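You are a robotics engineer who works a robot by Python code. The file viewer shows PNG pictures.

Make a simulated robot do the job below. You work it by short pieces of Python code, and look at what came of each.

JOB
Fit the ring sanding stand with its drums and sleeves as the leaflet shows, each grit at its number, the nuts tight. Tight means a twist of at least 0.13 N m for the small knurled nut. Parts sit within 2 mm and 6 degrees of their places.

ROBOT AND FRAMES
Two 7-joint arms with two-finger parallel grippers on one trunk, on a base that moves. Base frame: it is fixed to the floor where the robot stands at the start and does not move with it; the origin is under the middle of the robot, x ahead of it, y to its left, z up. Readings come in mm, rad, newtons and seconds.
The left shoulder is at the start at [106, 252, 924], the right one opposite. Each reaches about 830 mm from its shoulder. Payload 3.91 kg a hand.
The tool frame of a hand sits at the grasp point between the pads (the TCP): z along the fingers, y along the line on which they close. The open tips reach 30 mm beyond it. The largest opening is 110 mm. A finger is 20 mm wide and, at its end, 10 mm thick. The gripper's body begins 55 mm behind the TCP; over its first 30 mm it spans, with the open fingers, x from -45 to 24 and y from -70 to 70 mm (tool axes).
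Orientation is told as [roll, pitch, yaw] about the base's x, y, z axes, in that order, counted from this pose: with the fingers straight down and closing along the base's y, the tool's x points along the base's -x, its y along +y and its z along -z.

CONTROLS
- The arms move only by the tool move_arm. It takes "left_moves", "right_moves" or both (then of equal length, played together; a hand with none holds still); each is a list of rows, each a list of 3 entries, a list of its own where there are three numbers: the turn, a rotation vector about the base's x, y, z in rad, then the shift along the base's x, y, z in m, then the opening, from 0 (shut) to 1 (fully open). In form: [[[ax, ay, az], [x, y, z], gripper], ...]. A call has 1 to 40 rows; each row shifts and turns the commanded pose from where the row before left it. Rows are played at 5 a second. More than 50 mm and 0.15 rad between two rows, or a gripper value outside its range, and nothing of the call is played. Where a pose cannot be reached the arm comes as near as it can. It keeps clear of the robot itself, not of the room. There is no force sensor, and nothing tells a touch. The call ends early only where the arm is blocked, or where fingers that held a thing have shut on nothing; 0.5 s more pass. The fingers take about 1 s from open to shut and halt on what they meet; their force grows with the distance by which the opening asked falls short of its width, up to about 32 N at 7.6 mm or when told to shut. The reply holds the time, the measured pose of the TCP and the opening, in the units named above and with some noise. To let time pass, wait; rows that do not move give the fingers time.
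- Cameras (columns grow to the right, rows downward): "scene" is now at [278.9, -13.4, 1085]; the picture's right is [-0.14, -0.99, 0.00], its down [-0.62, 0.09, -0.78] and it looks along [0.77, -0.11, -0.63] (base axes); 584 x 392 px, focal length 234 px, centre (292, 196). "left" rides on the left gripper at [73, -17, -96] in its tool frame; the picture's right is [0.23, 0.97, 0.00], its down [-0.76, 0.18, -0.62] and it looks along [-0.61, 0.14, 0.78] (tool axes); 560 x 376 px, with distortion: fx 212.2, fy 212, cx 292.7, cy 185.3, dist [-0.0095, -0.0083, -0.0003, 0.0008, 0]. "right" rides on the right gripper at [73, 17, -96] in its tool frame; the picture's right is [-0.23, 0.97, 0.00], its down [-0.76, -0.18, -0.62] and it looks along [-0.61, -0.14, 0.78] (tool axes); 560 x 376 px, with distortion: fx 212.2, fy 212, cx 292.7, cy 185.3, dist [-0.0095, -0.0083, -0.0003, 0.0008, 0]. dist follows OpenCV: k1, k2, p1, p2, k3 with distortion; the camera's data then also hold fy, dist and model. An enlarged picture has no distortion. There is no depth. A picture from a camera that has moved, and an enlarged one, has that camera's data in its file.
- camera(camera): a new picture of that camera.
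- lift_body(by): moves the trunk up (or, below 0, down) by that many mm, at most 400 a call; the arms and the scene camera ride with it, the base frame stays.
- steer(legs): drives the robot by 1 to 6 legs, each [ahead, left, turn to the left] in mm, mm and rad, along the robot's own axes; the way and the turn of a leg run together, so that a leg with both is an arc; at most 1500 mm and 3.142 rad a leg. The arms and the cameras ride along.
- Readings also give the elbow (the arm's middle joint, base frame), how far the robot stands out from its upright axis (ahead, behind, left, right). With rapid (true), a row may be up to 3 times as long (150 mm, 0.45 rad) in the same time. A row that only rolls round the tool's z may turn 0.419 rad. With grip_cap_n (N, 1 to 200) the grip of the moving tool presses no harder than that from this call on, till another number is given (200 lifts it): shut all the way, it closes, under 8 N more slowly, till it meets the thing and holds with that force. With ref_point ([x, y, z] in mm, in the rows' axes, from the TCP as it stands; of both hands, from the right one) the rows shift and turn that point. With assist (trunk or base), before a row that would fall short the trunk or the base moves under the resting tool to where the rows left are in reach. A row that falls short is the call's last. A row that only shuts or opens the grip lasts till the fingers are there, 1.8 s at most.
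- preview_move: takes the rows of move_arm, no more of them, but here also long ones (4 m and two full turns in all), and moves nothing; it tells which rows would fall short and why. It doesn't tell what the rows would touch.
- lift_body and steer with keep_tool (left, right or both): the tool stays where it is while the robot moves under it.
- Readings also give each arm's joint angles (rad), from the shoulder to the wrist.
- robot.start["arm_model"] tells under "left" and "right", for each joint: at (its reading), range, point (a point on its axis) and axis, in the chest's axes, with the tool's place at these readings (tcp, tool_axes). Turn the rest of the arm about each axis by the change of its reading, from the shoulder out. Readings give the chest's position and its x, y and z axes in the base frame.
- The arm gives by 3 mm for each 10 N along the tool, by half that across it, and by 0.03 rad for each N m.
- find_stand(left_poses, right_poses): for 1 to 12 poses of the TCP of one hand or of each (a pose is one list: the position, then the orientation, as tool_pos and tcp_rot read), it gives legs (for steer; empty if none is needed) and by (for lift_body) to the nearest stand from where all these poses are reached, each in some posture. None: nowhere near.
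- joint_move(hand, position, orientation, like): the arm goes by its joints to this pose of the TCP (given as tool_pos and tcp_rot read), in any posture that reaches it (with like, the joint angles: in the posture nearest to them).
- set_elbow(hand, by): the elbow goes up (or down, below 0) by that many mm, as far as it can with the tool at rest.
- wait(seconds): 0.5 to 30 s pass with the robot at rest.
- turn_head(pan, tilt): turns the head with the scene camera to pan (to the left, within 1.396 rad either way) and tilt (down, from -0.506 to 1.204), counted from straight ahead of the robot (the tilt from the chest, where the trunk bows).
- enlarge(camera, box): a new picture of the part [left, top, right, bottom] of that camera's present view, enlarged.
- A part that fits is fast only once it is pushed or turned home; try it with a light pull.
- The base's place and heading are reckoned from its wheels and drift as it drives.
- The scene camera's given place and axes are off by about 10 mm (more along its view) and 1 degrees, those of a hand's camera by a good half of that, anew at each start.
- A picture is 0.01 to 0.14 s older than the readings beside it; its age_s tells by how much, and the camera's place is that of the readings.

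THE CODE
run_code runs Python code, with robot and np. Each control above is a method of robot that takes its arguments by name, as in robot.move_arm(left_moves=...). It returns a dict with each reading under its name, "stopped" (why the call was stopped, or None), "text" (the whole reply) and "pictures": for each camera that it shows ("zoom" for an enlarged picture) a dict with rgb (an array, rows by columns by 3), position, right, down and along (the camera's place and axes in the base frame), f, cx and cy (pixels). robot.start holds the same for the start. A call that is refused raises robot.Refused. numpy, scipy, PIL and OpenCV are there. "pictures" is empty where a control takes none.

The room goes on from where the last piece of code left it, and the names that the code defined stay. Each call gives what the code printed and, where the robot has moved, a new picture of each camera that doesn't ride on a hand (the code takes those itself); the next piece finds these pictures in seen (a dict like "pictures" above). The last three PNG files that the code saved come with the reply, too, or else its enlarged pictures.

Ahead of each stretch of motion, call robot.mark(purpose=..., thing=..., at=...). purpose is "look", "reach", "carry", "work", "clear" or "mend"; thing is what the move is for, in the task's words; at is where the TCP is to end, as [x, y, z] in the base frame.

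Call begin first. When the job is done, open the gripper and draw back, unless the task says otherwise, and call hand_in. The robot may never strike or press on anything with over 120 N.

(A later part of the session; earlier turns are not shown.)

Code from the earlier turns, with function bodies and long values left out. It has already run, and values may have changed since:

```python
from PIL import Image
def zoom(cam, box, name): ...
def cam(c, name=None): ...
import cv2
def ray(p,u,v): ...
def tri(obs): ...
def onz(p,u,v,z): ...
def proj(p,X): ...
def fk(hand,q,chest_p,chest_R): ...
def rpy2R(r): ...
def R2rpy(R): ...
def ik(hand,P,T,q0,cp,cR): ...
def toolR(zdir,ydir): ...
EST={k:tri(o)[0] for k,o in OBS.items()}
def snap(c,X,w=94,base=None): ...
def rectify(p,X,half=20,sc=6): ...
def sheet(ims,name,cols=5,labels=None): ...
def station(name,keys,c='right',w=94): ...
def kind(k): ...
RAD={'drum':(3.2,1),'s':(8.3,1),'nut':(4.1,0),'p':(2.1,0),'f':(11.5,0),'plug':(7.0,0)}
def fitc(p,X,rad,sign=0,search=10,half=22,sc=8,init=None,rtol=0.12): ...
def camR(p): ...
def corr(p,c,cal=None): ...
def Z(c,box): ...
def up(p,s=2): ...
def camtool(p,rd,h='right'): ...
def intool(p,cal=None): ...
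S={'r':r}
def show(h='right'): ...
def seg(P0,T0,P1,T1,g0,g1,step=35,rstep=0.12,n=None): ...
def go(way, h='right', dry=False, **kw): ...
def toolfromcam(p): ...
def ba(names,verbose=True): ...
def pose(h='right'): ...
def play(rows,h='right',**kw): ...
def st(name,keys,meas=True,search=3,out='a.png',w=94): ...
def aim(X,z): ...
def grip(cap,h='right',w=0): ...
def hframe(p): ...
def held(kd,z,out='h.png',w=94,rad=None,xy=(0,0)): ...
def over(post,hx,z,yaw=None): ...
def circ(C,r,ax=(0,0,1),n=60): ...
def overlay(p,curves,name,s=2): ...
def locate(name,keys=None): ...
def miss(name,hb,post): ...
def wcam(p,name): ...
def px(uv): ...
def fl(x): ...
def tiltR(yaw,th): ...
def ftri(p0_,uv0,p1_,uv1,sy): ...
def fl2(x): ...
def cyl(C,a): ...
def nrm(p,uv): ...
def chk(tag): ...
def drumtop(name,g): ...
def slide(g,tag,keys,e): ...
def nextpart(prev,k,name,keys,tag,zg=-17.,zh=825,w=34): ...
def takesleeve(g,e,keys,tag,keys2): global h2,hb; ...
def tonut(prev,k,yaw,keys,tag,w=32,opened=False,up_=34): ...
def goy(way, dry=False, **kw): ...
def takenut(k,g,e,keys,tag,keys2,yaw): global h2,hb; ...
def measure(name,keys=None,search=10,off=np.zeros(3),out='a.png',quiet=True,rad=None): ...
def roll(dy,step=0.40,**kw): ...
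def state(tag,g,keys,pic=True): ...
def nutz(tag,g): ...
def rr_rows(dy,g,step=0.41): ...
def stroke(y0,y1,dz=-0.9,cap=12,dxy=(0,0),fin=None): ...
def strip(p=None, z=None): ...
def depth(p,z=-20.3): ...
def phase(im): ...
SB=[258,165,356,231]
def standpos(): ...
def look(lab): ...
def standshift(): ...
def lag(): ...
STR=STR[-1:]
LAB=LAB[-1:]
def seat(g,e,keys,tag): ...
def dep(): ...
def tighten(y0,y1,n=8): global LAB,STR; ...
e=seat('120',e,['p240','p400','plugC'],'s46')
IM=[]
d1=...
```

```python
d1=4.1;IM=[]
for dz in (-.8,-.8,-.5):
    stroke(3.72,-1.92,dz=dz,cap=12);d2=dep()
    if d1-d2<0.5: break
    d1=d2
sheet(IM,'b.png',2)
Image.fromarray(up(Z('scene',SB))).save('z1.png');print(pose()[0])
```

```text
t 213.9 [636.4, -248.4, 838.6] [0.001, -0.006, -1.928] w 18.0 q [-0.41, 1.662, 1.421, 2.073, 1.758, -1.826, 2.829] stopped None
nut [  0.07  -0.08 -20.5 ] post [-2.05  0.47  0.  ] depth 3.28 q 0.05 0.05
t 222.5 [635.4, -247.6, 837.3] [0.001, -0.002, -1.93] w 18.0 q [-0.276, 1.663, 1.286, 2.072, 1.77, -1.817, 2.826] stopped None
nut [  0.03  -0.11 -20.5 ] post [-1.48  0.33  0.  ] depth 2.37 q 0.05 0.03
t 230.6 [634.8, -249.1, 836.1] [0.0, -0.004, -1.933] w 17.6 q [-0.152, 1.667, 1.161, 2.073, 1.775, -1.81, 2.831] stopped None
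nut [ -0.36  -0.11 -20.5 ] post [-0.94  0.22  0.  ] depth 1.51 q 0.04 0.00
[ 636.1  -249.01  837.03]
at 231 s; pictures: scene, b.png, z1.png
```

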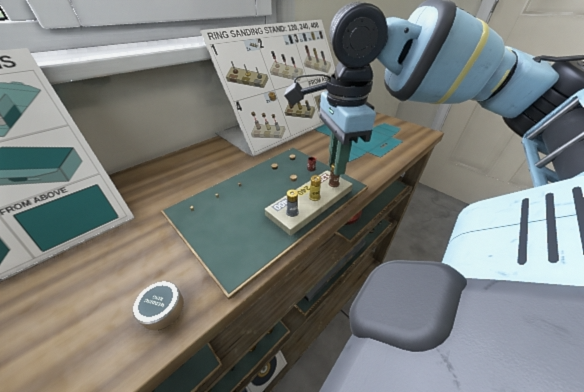

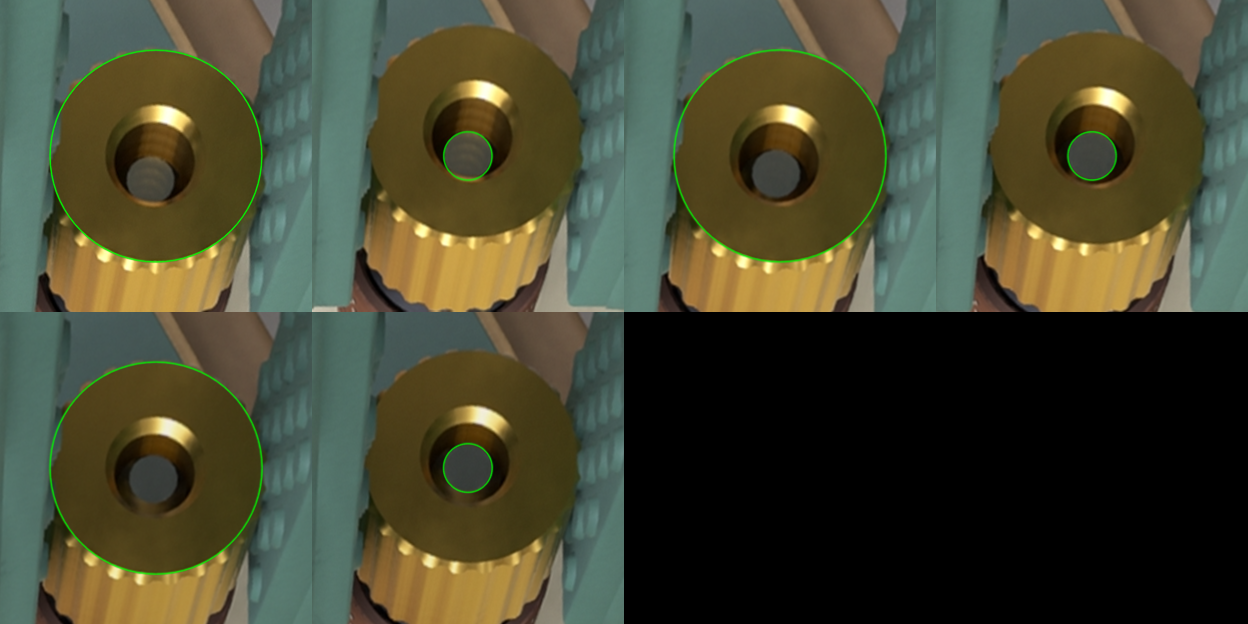

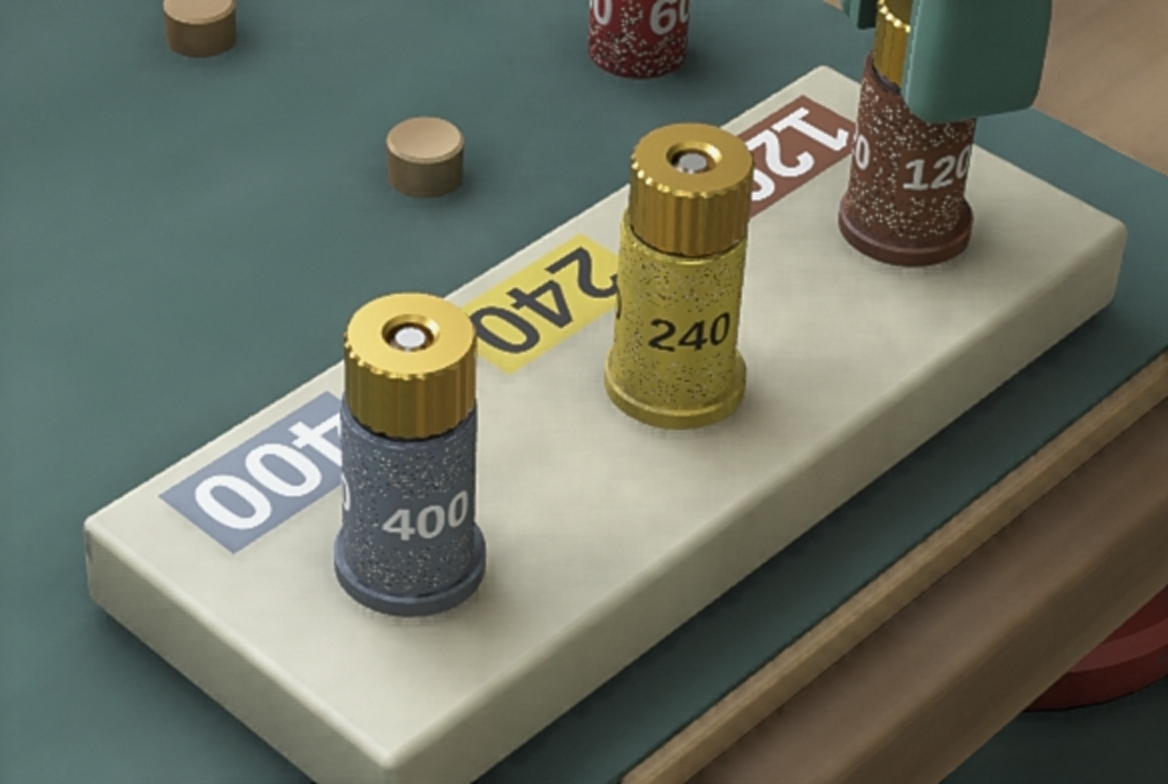

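```python
print(S['r']['chest position'],S['r']['trunk travel left (down, up)'])
def phase(im):
    f=im.astype(float)[...,1];ref=f[95:105,150:525].mean(0)
    m=np.clip(f[105:125,150:525]/ref,0.45,0.85).sum(0)/.4;x=np.arange(150,525)
    m=m-np.polyval(np.polyfit(x,m,2),x);c=(m*np.exp(2j*np.pi*x/75)).mean()
    return np.degrees(np.angle(c))/24%15,abs(c)
print('second nut',np.array([phase(s_) for s_ in STR]).T)
REF=Z('scene',SB)['rgb']
def standshift():
    im=Z('scene',SB)['rgb'];out=[]
    for (x,y,w,h) in ((185,50,55,55),(25,245,50,60)):
        m=cv2.matchTemplate(im,REF[y:y+h,x:x+w],cv2.TM_CCOEFF_NORMED);_,mx,_,loc=cv2.minMaxLoc(m);out.append((loc[0]-x,loc[1]-y))
    v=np.subtract(*out);print('   stand against peg px',v);return np.abs(v).max()
tighten(3.72,0.0)
```

```text
[197.4, 76.1, 931.3] [-182.0, 333.0]
second nut [[ 1.47  2.71 12.82  1.77  8.73  5.01]
 [ 1.38  1.4   1.3   1.09  1.23  1.32]]
t 237.3 [634.1, -247.4, 836.5] [-0.001, 0.002, -0.001] w 17.5 q [-0.103, 1.67, 1.11, 2.073, 1.782, -1.805, 0.899] stopped None
   phase 4.1 (1.7)  nut [  0.79  -0.14 -20.3 ] post [-0.56  0.13  0.  ] depth 0.89 q 0.02 0.05
   lag mrad -5.3 -1.0
t 238.2 [634.8, -248.4, 835.0] [-0.002, -0.002, -0.203] w 17.7 q [-0.091, 1.669, 1.1, 2.075, 1.78, -1.803, 1.1] stopped None
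   phase 12.9 (1.7)  nut [  0.08  -0.13 -20.3 ] post [-0.55  0.13  0.  ] depth 0.88 q 0.02 0.06
   slip 8.9 of 11.5, in all 8.9
   lag mrad -3.2 -3.0
   stand against peg px [0 0]
t 239.2 [634.3, -248.2, 835.1] [-0.002, -0.003, -0.405] w 17.7 q [-0.08, 1.669, 1.087, 2.075, 1.78, -1.801, 1.3] stopped None
   phase 9.3 (1.8)  nut [  0.53  -0.12 -20.3 ] post [-0.56  0.14  0.  ] depth 0.90 q 0.02 0.03
   slip 11.4 of 11.5, in all 20.2
   lag mrad -4.4 -5.0
   stand against peg px [0 0]
at 239 s; pictures: scene, b.png, z1.png
```

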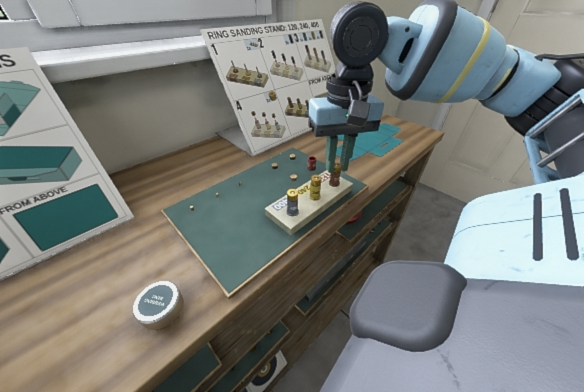

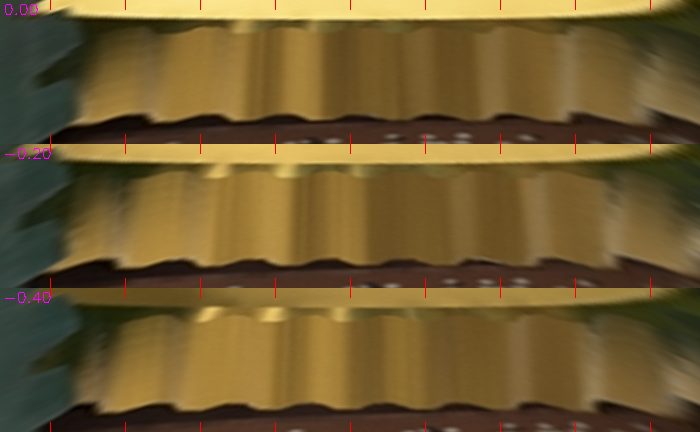

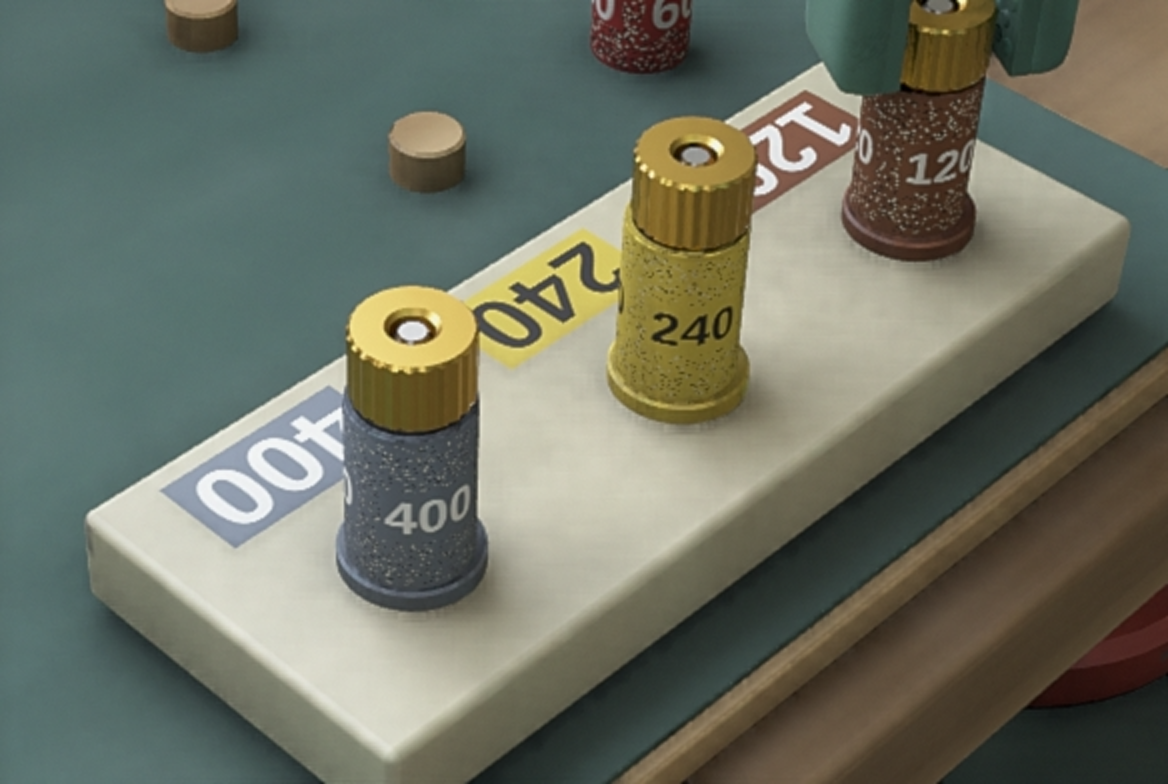

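```python
KEYS=['p120','p240','p400']
d=st('s47',KEYS);Pa,Ta=locate('s47');dep()
robot.mark(purpose='work',thing='nut',at=list(pose()[0]+[0,0,3.5]))
z=np.zeros(3)
play([[z,z,0],[z,z,0],[z,[0,0,.00175],0],[z,[0,0,.00175],0]],grip_cap_n=8);show()
d=st('s48',KEYS);Pb,Tb=locate('s48');dep();print('hand moved',Pb-Pa);standshift()
Image.fromarray(up(Z('scene',[262,155,360,221]))).save('z1.png')
```

```text
pose [ 635.31 -248.6   835.74] -cmd [-0.79  0.41 -0.69] rpy [  -3.16    0.11 -403.2 ] {'p120': 0.05, 'p240': 0.05}
nut [  0.66  -0.15 -20.5 ] post [-0.56  0.14  0.  ] depth 0.90 q 0.02 0.03
t 240.3 [635.7, -247.2, 837.1] [0.0, 0.002, -0.408] w 17.8 q [-0.075, 1.67, 1.089, 2.072, 1.787, -1.805, 1.302] stopped None
pose [ 635.49 -248.72  837.17] -cmd [-0.61  0.3  -2.75] rpy [  -2.4     2.32 -406.72] {'p120': 0.05, 'p240': 0.05}
nut [ -0.41   0.07 -20.5 ] post [-0.55  0.14  0.  ] depth 0.89 q 0.01 0.03
hand moved [ 0.18 -0.12  1.43]
   stand against peg px [0 0]
at 240 s; pictures: scene, a.png, z1.png
```

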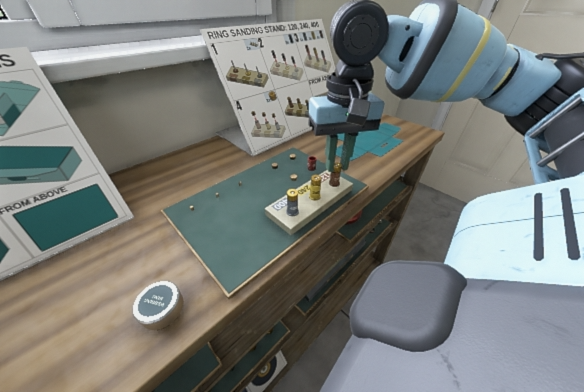

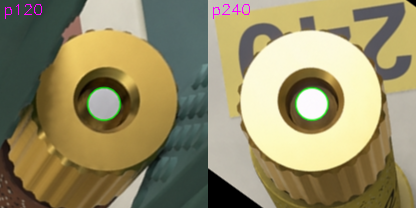

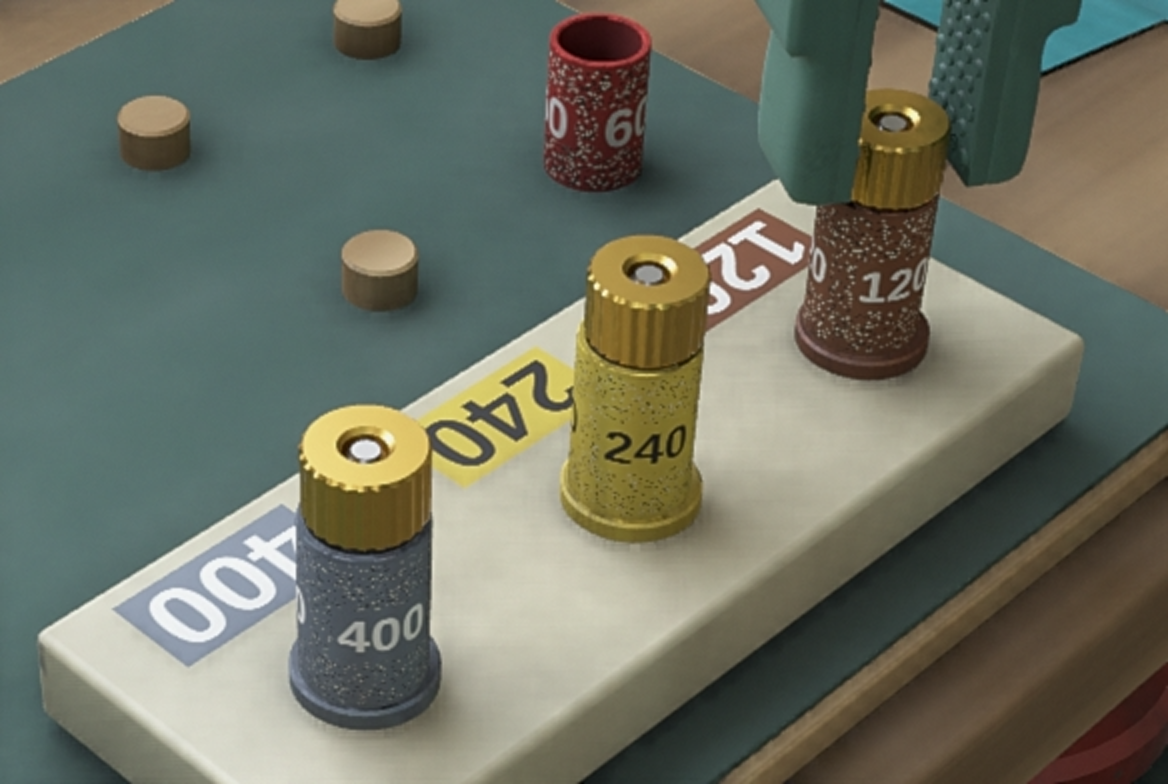

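```python
def nip(first_dz=0.,n=4):
    global STR,LAB
    STR=[];LAB=[]
    play([[z,[0,0,first_dz/1000],0]],grip_cap_n=200);show();ph=look('%.2f'%S['yaw']);lag()
    for i in range(n):
        roll(-.393,.1);p2=look('%.2f'%S['yaw']);adv=(22.5-(p2-ph)+2)%15-2;ph=p2;print('   nut advanced %.1f deg'%adv);lag()
        if standshift()>3 or adv<1.5: break
    sheet(STR,'b.png',1,LAB)
    Image.fromarray(up(Z('scene',[262,155,360,221]))).save('z1.png')
robot.mark(purpose='work',thing='nut',at=list(pose()[0]+[0,0,-2.5]))
nip(-2.5)
```

```text
t 240.9 [635.7, -247.2, 837.2] [0.0, 0.002, -0.408] w 17.7 q [-0.077, 1.672, 1.087, 2.07, 1.787, -1.805, 1.302] stopped None
   phase 9.7 (1.8)  nut [ -0.7    0.12 -20.3 ] post [-0.55  0.13  0.  ] depth 0.88 q 0.01 0.02
   lag mrad -8.2 -8.0
t 242.1 [635.8, -247.2, 837.1] [-0.002, 0.0, -0.793] w 17.5 q [-0.054, 1.672, 1.065, 2.072, 1.787, -1.801, 1.686] stopped None
   phase 11.0 (1.8)  nut [ -0.78   0.14 -20.3 ] post [-0.54  0.12  0.  ] depth 0.87 q 0.01 0.01
   nut advanced 6.2 deg
   lag mrad -1.0 0.0
   stand against peg px [0 0]
t 243.2 [635.8, -247.1, 837.1] [0.0, 0.002, -1.185] w 17.4 q [-0.033, 1.674, 1.04, 2.072, 1.789, -1.798, 2.079] stopped None
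   phase 2.7 (1.8)  nut [ -0.58   0.13 -20.3 ] post [-0.55  0.12  0.  ] depth 0.88 q 0.08 0.01
   nut advanced 0.8 deg
   lag mrad -3.0 1.0
   stand against peg px [0 0]
at 243 s; pictures: scene, b.png, z1.png
```

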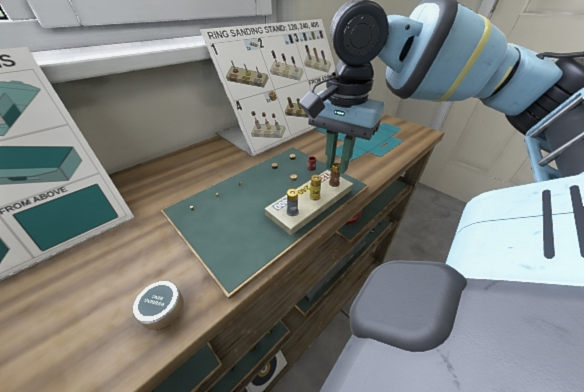

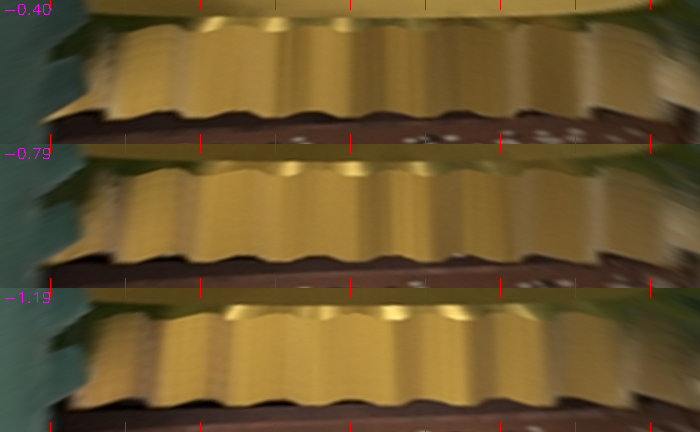

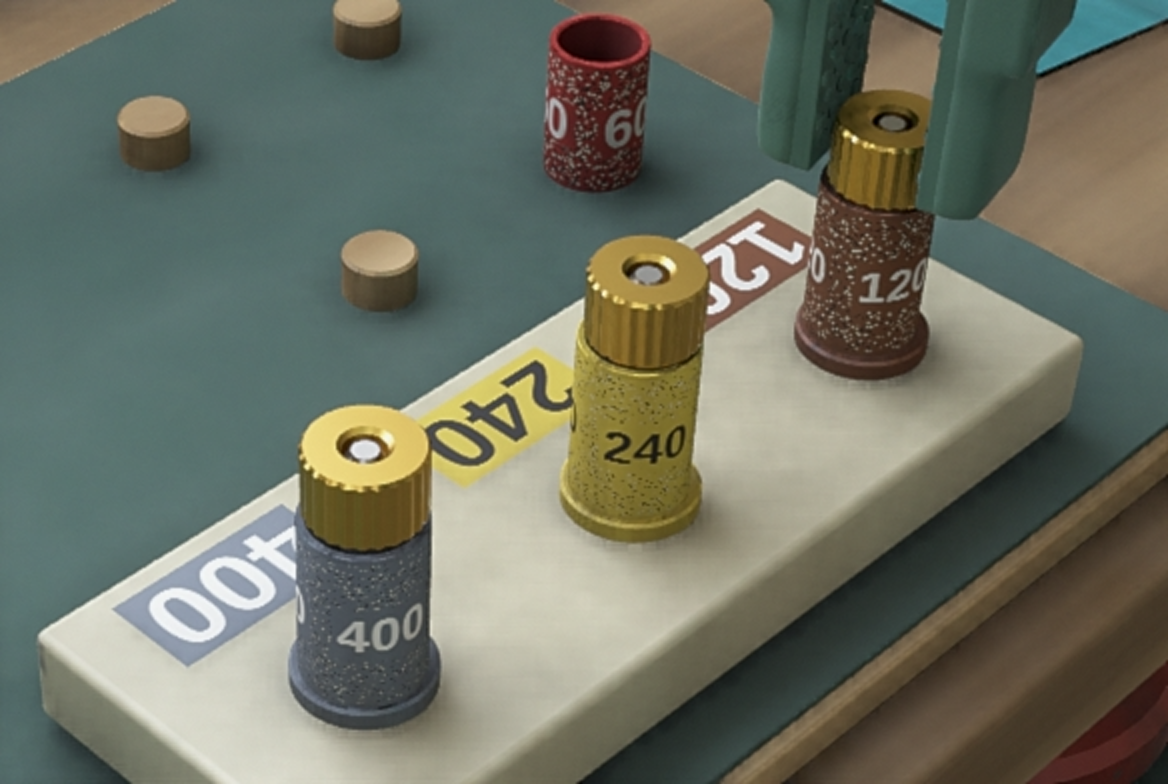

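```python
def hop(g,yaw):
    p0=pose()[0];robot.mark(purpose='clear',thing='nut',at=list(p0+[0,0,18]))
    play([[z,z,30/110]])
    Pt=np.r_[EST['p'+g][:2]-[-1.0,0.4],836.8];robot.mark(purpose='reach',thing='nut',at=list(Pt))
    y0=S['yaw'];dy=yaw-y0
    goy([(p0+[0,0,18],y0+.25*dy,None,12),(Pt+[0,0,18],y0+.75*dy,None,20),(Pt,yaw,None,7)])
    d=st('n'+g,KEYS);P,T=locate('n'+g);e=miss('n'+g,np.array([0,0,-21.5]),'p'+g);return e
e=hop('240',-0.1)
if np.abs(e).max()<1.3:
    robot.mark(purpose='work',thing='nut',at=list(pose()[0]));nip()
```

```text
t 245.9 [626.9, -188.9, 835.7] [-0.004, -0.002, -0.103] w 30.2 q [-0.054, 1.819, 1.023, 2.143, 1.855, -1.684, 1.173] stopped None
pose [ 626.17 -189.15  836.24] -cmd [-0.87  0.74 -0.56] rpy [  -4.38   -0.48 -100.82] {'p120': 0.05, 'p240': 0.01, 'p400': 0.04}
part bottom - target [ 0.13  0.24 -0.41]
t 246.7 [626.9, -189.1, 835.7] [-0.004, -0.002, -0.103] w 17.2 q [-0.054, 1.819, 1.023, 2.143, 1.855, -1.684, 1.173] stopped None
   phase 14.9 (1.2)  nut [ -0.05  -0.05 -20.3 ] post [-0.56  0.14  0.  ] depth 0.90 q 0.01 0.05
   lag mrad -4.4 -3.0
t 247.9 [626.7, -189.1, 835.7] [0.002, 0.003, -0.491] w 17.5 q [-0.045, 1.815, 1.016, 2.142, 1.861, -1.681, 1.557] stopped None
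   phase 2.9 (1.3)  nut [  0.27  -0.01 -20.3 ] post [-0.55  0.14  0.  ] depth 0.88 q 0.02 0.04
   nut advanced 4.5 deg
   lag mrad -0.8 2.0
   stand against peg px [1 0]
t 249.0 [627.3, -189.4, 835.7] [-0.001, 0.002, -0.886] w 17.5 q [-0.07, 1.812, 1.04, 2.14, 1.855, -1.686, 1.951] stopped None
   phase 9.7 (1.6)  nut [ -0.43  -0.   -20.3 ] post [-0.55  0.12  0.  ] depth 0.88 q 0.04 0.01
   nut advanced 0.7 deg
   lag mrad -1.7 0.0
   stand against peg px [0 1]
at 249 s; pictures: scene, a.png, b.png, z1.png
```

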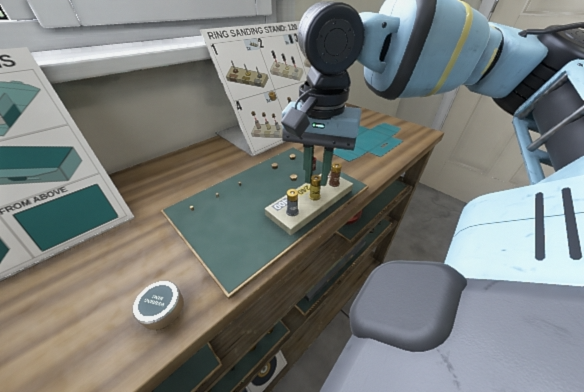

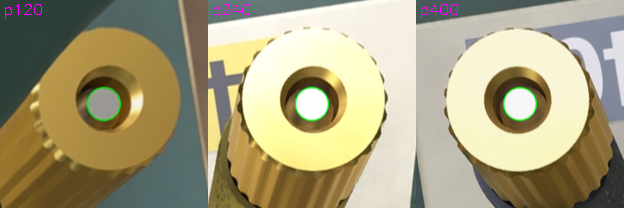

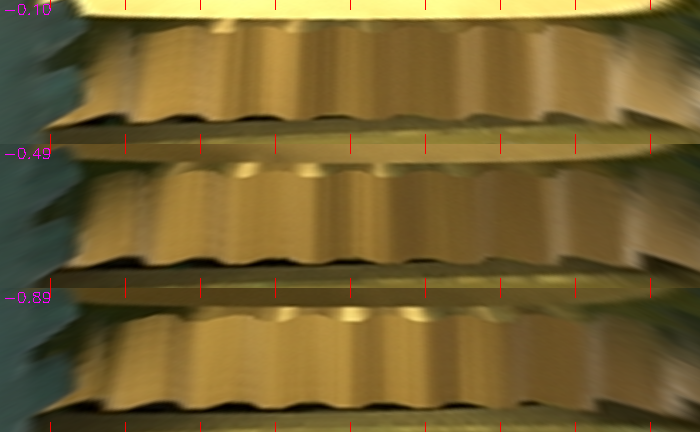

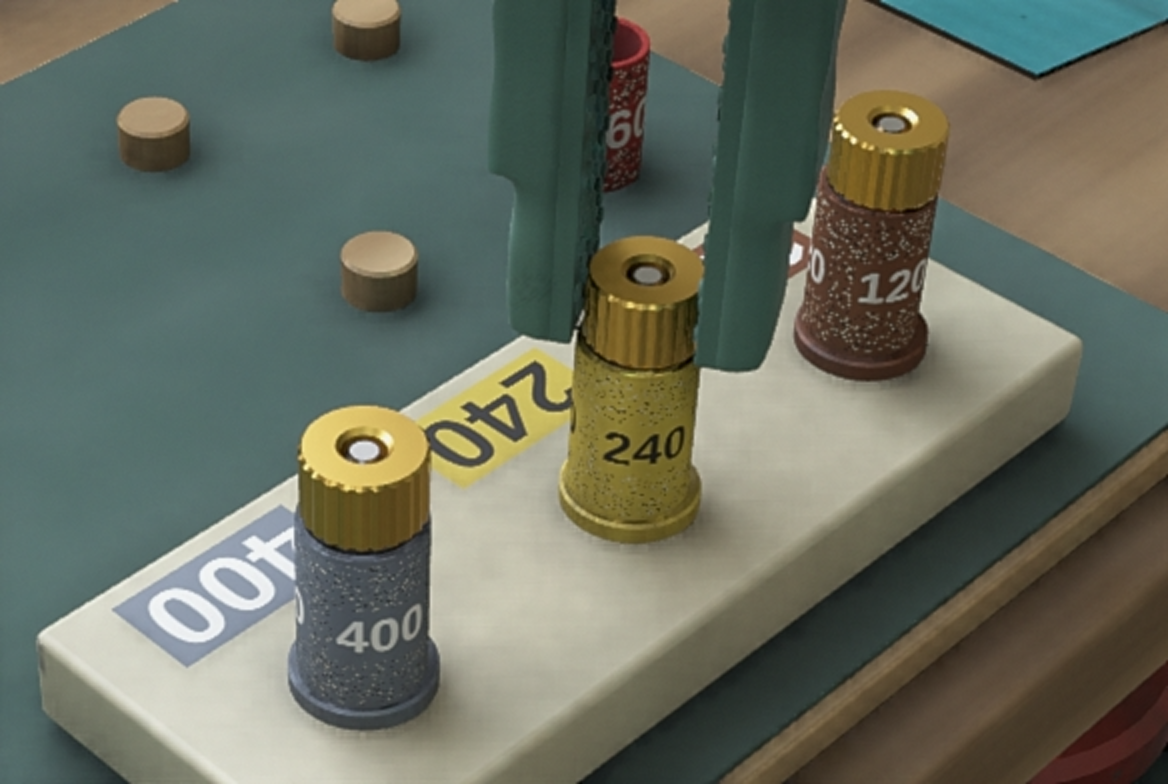

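```python
e=hop('400',0.1)
if np.abs(e).max()<1.3:
    robot.mark(purpose='work',thing='nut',at=list(pose()[0]));nip()
```

```text
t 251.8 [617.2, -130.5, 835.4] [-0.002, -0.003, 0.095] w 29.5 q [-0.154, 1.97, 1.108, 2.176, 1.901, -1.593, 1.138] stopped None
pose [ 616.48 -130.48  836.06] -cmd [-1.13  0.18 -0.74] rpy [-2.   -1.81 97.77] {'p120': 0.05, 'p240': 0.02, 'p400': 0.07}
part bottom - target [-0.09 -0.26 -0.65]
t 252.3 [617.3, -130.3, 835.6] [-0.002, -0.003, 0.095] w 17.7 q [-0.154, 1.972, 1.108, 2.176, 1.901, -1.593, 1.136] stopped None
   phase 6.1 (1.8)  nut [  0.11  -0.03 -20.3 ] post [-0.56  0.13  0.  ] depth 0.89 q 0.01 0.04
   lag mrad -7.4 -5.0
t 253.5 [617.4, -130.1, 835.8] [-0.003, -0.002, -0.297] w 17.3 q [-0.115, 1.981, 1.061, 2.175, 1.911, -1.576, 1.522] stopped None
   phase 12.2 (1.7)  nut [ -0.01  -0.01 -20.3 ] post [-0.56  0.14  0.  ] depth 0.91 q 0.01 0.04
   nut advanced 1.4 deg
   lag mrad -3.6 -4.0
   stand against peg px [-1  1]
at 254 s; pictures: scene, a.png, b.png, z1.png
```

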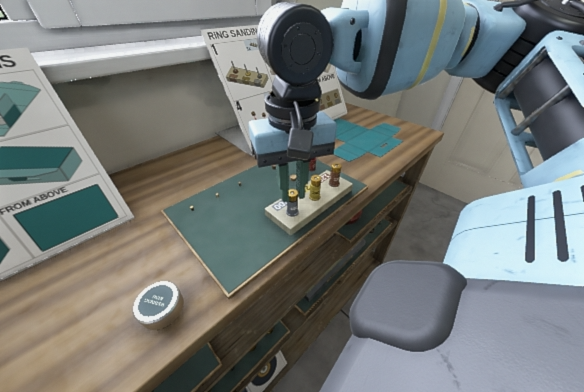

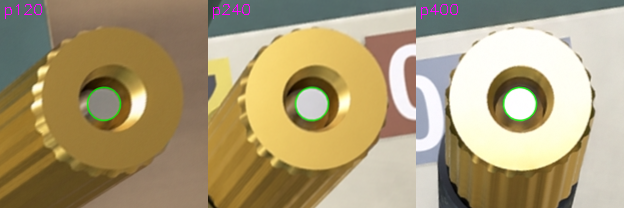

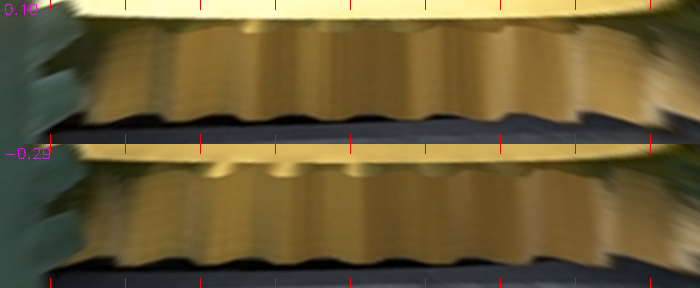

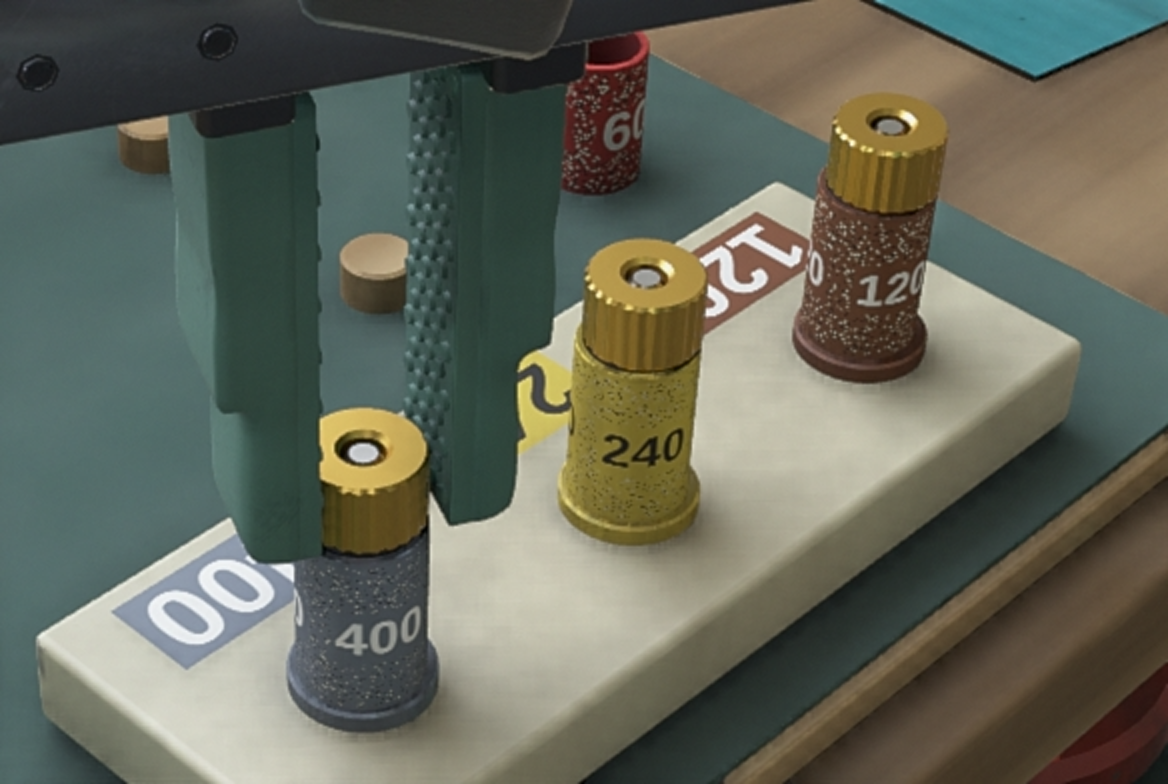

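```python
ph=phase(STR[-1])[0]
for i in range(2):
    roll(-.393,.1);p2=look('%.2f'%S['yaw']);adv=(22.5-(p2-ph)+2)%15-2;ph=p2;print('   nut advanced %.1f deg'%adv);lag()
    if adv<1.5: break
sheet(STR,'b.png',1,LAB)
```

```text
t 254.7 [616.9, -129.3, 836.5] [0.001, -0.002, -0.69] w 17.5 q [-0.105, 1.984, 1.051, 2.176, 1.915, -1.571, 1.916] stopped None
   phase 3.3 (1.8)  nut [  0.67  -0.   -20.3 ] post [-0.56  0.14  0.  ] depth 0.89 q 0.03 0.03
   nut advanced 1.5 deg
   lag mrad -4.1 -4.0
at 255 s; pictures: scene, b.png
```

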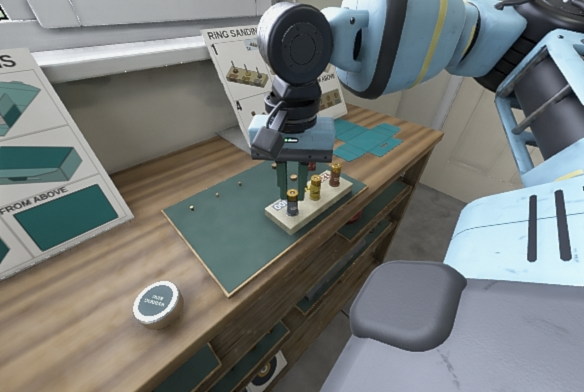

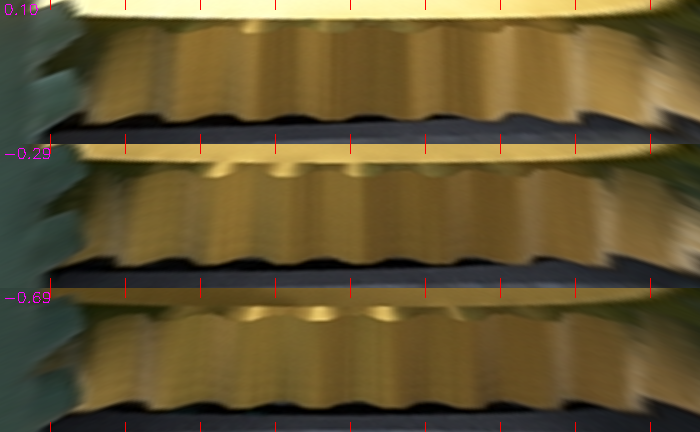

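```python
p0=pose()[0];robot.mark(purpose='clear',thing='ring sanding stand',at=[615,-150,970])
play([[z,z,34/110]])
goy([(p0+[0,0,25],None,None,13),([615,-150,970],0.1,110,22)])
Image.fromarray(up(Z('scene',[262,155,360,221]))).save('z1.png')
b=cam('right');Image.fromarray(up(b)).save('r.png')
Image.fromarray(up(snap('right',EST['p240']-[0,0,20],190,b))).save('z2.png')
```

```text
t 257.4 [614.2, -150.3, 969.6] [0.004, 0.0, 0.093] w 109.4 q [0.044, 2.033, 1.244, 1.948, 2.129, -1.885, 1.058] stopped None
at 257 s; pictures: scene, z1.png, r.png, z2.png
```

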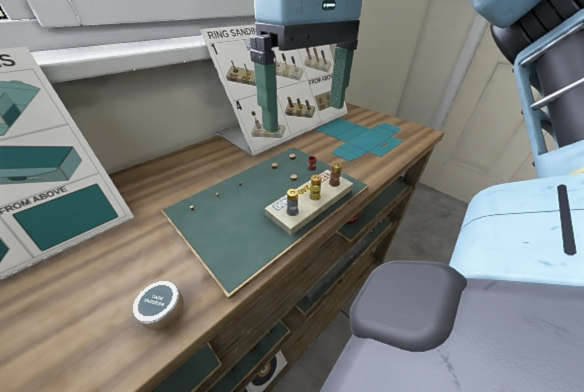

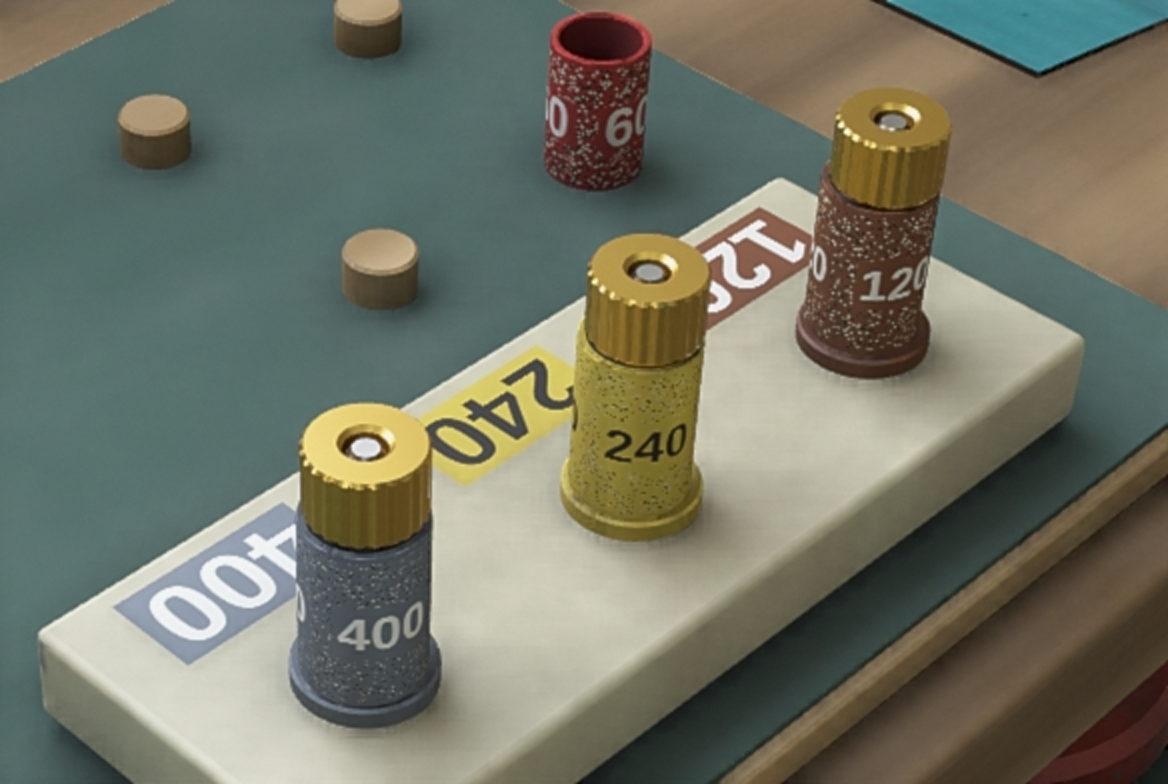

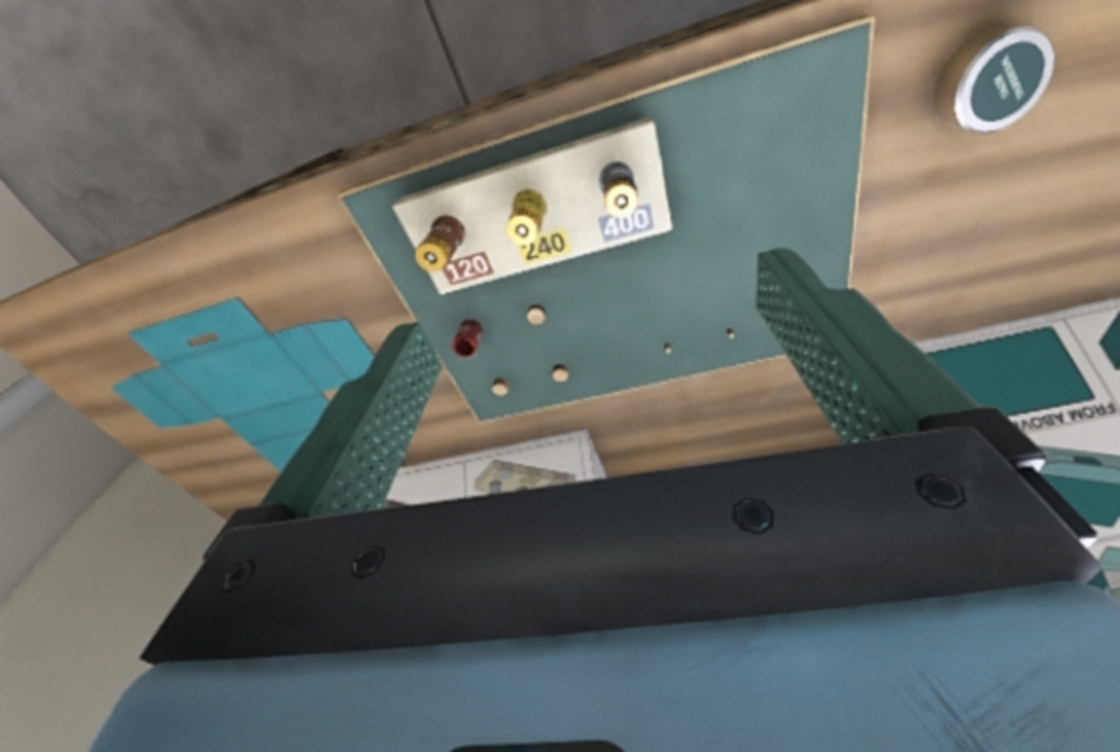

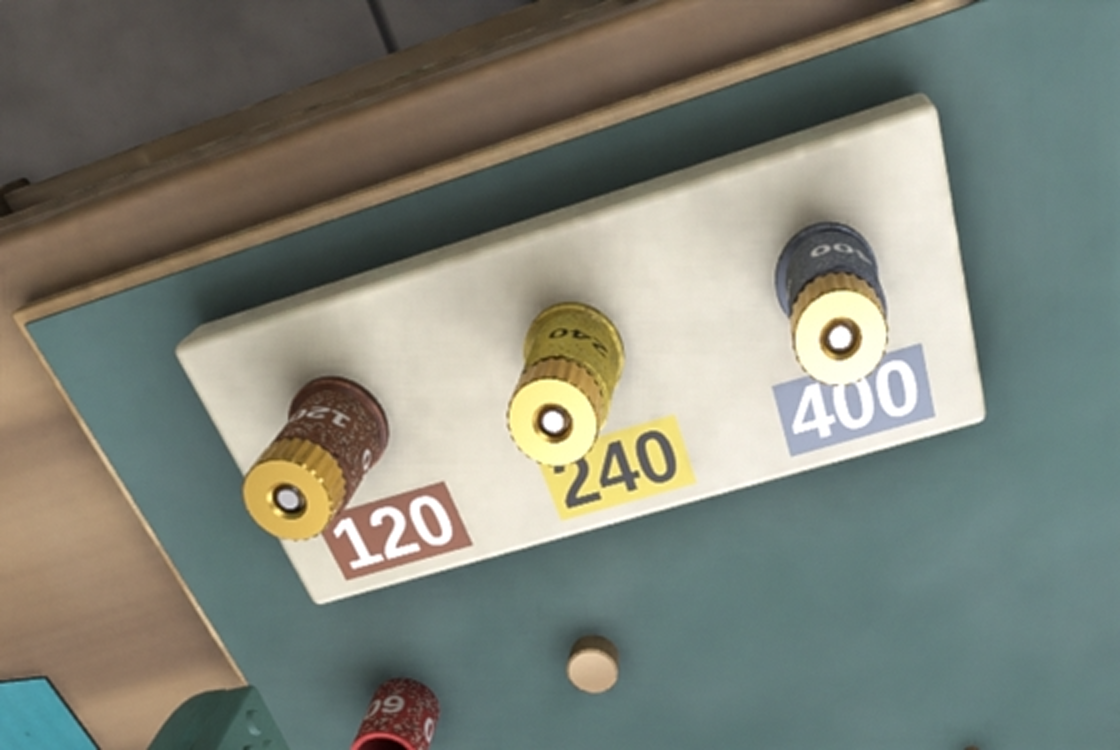

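Request:
hand_in()

```text
Handed in.
```

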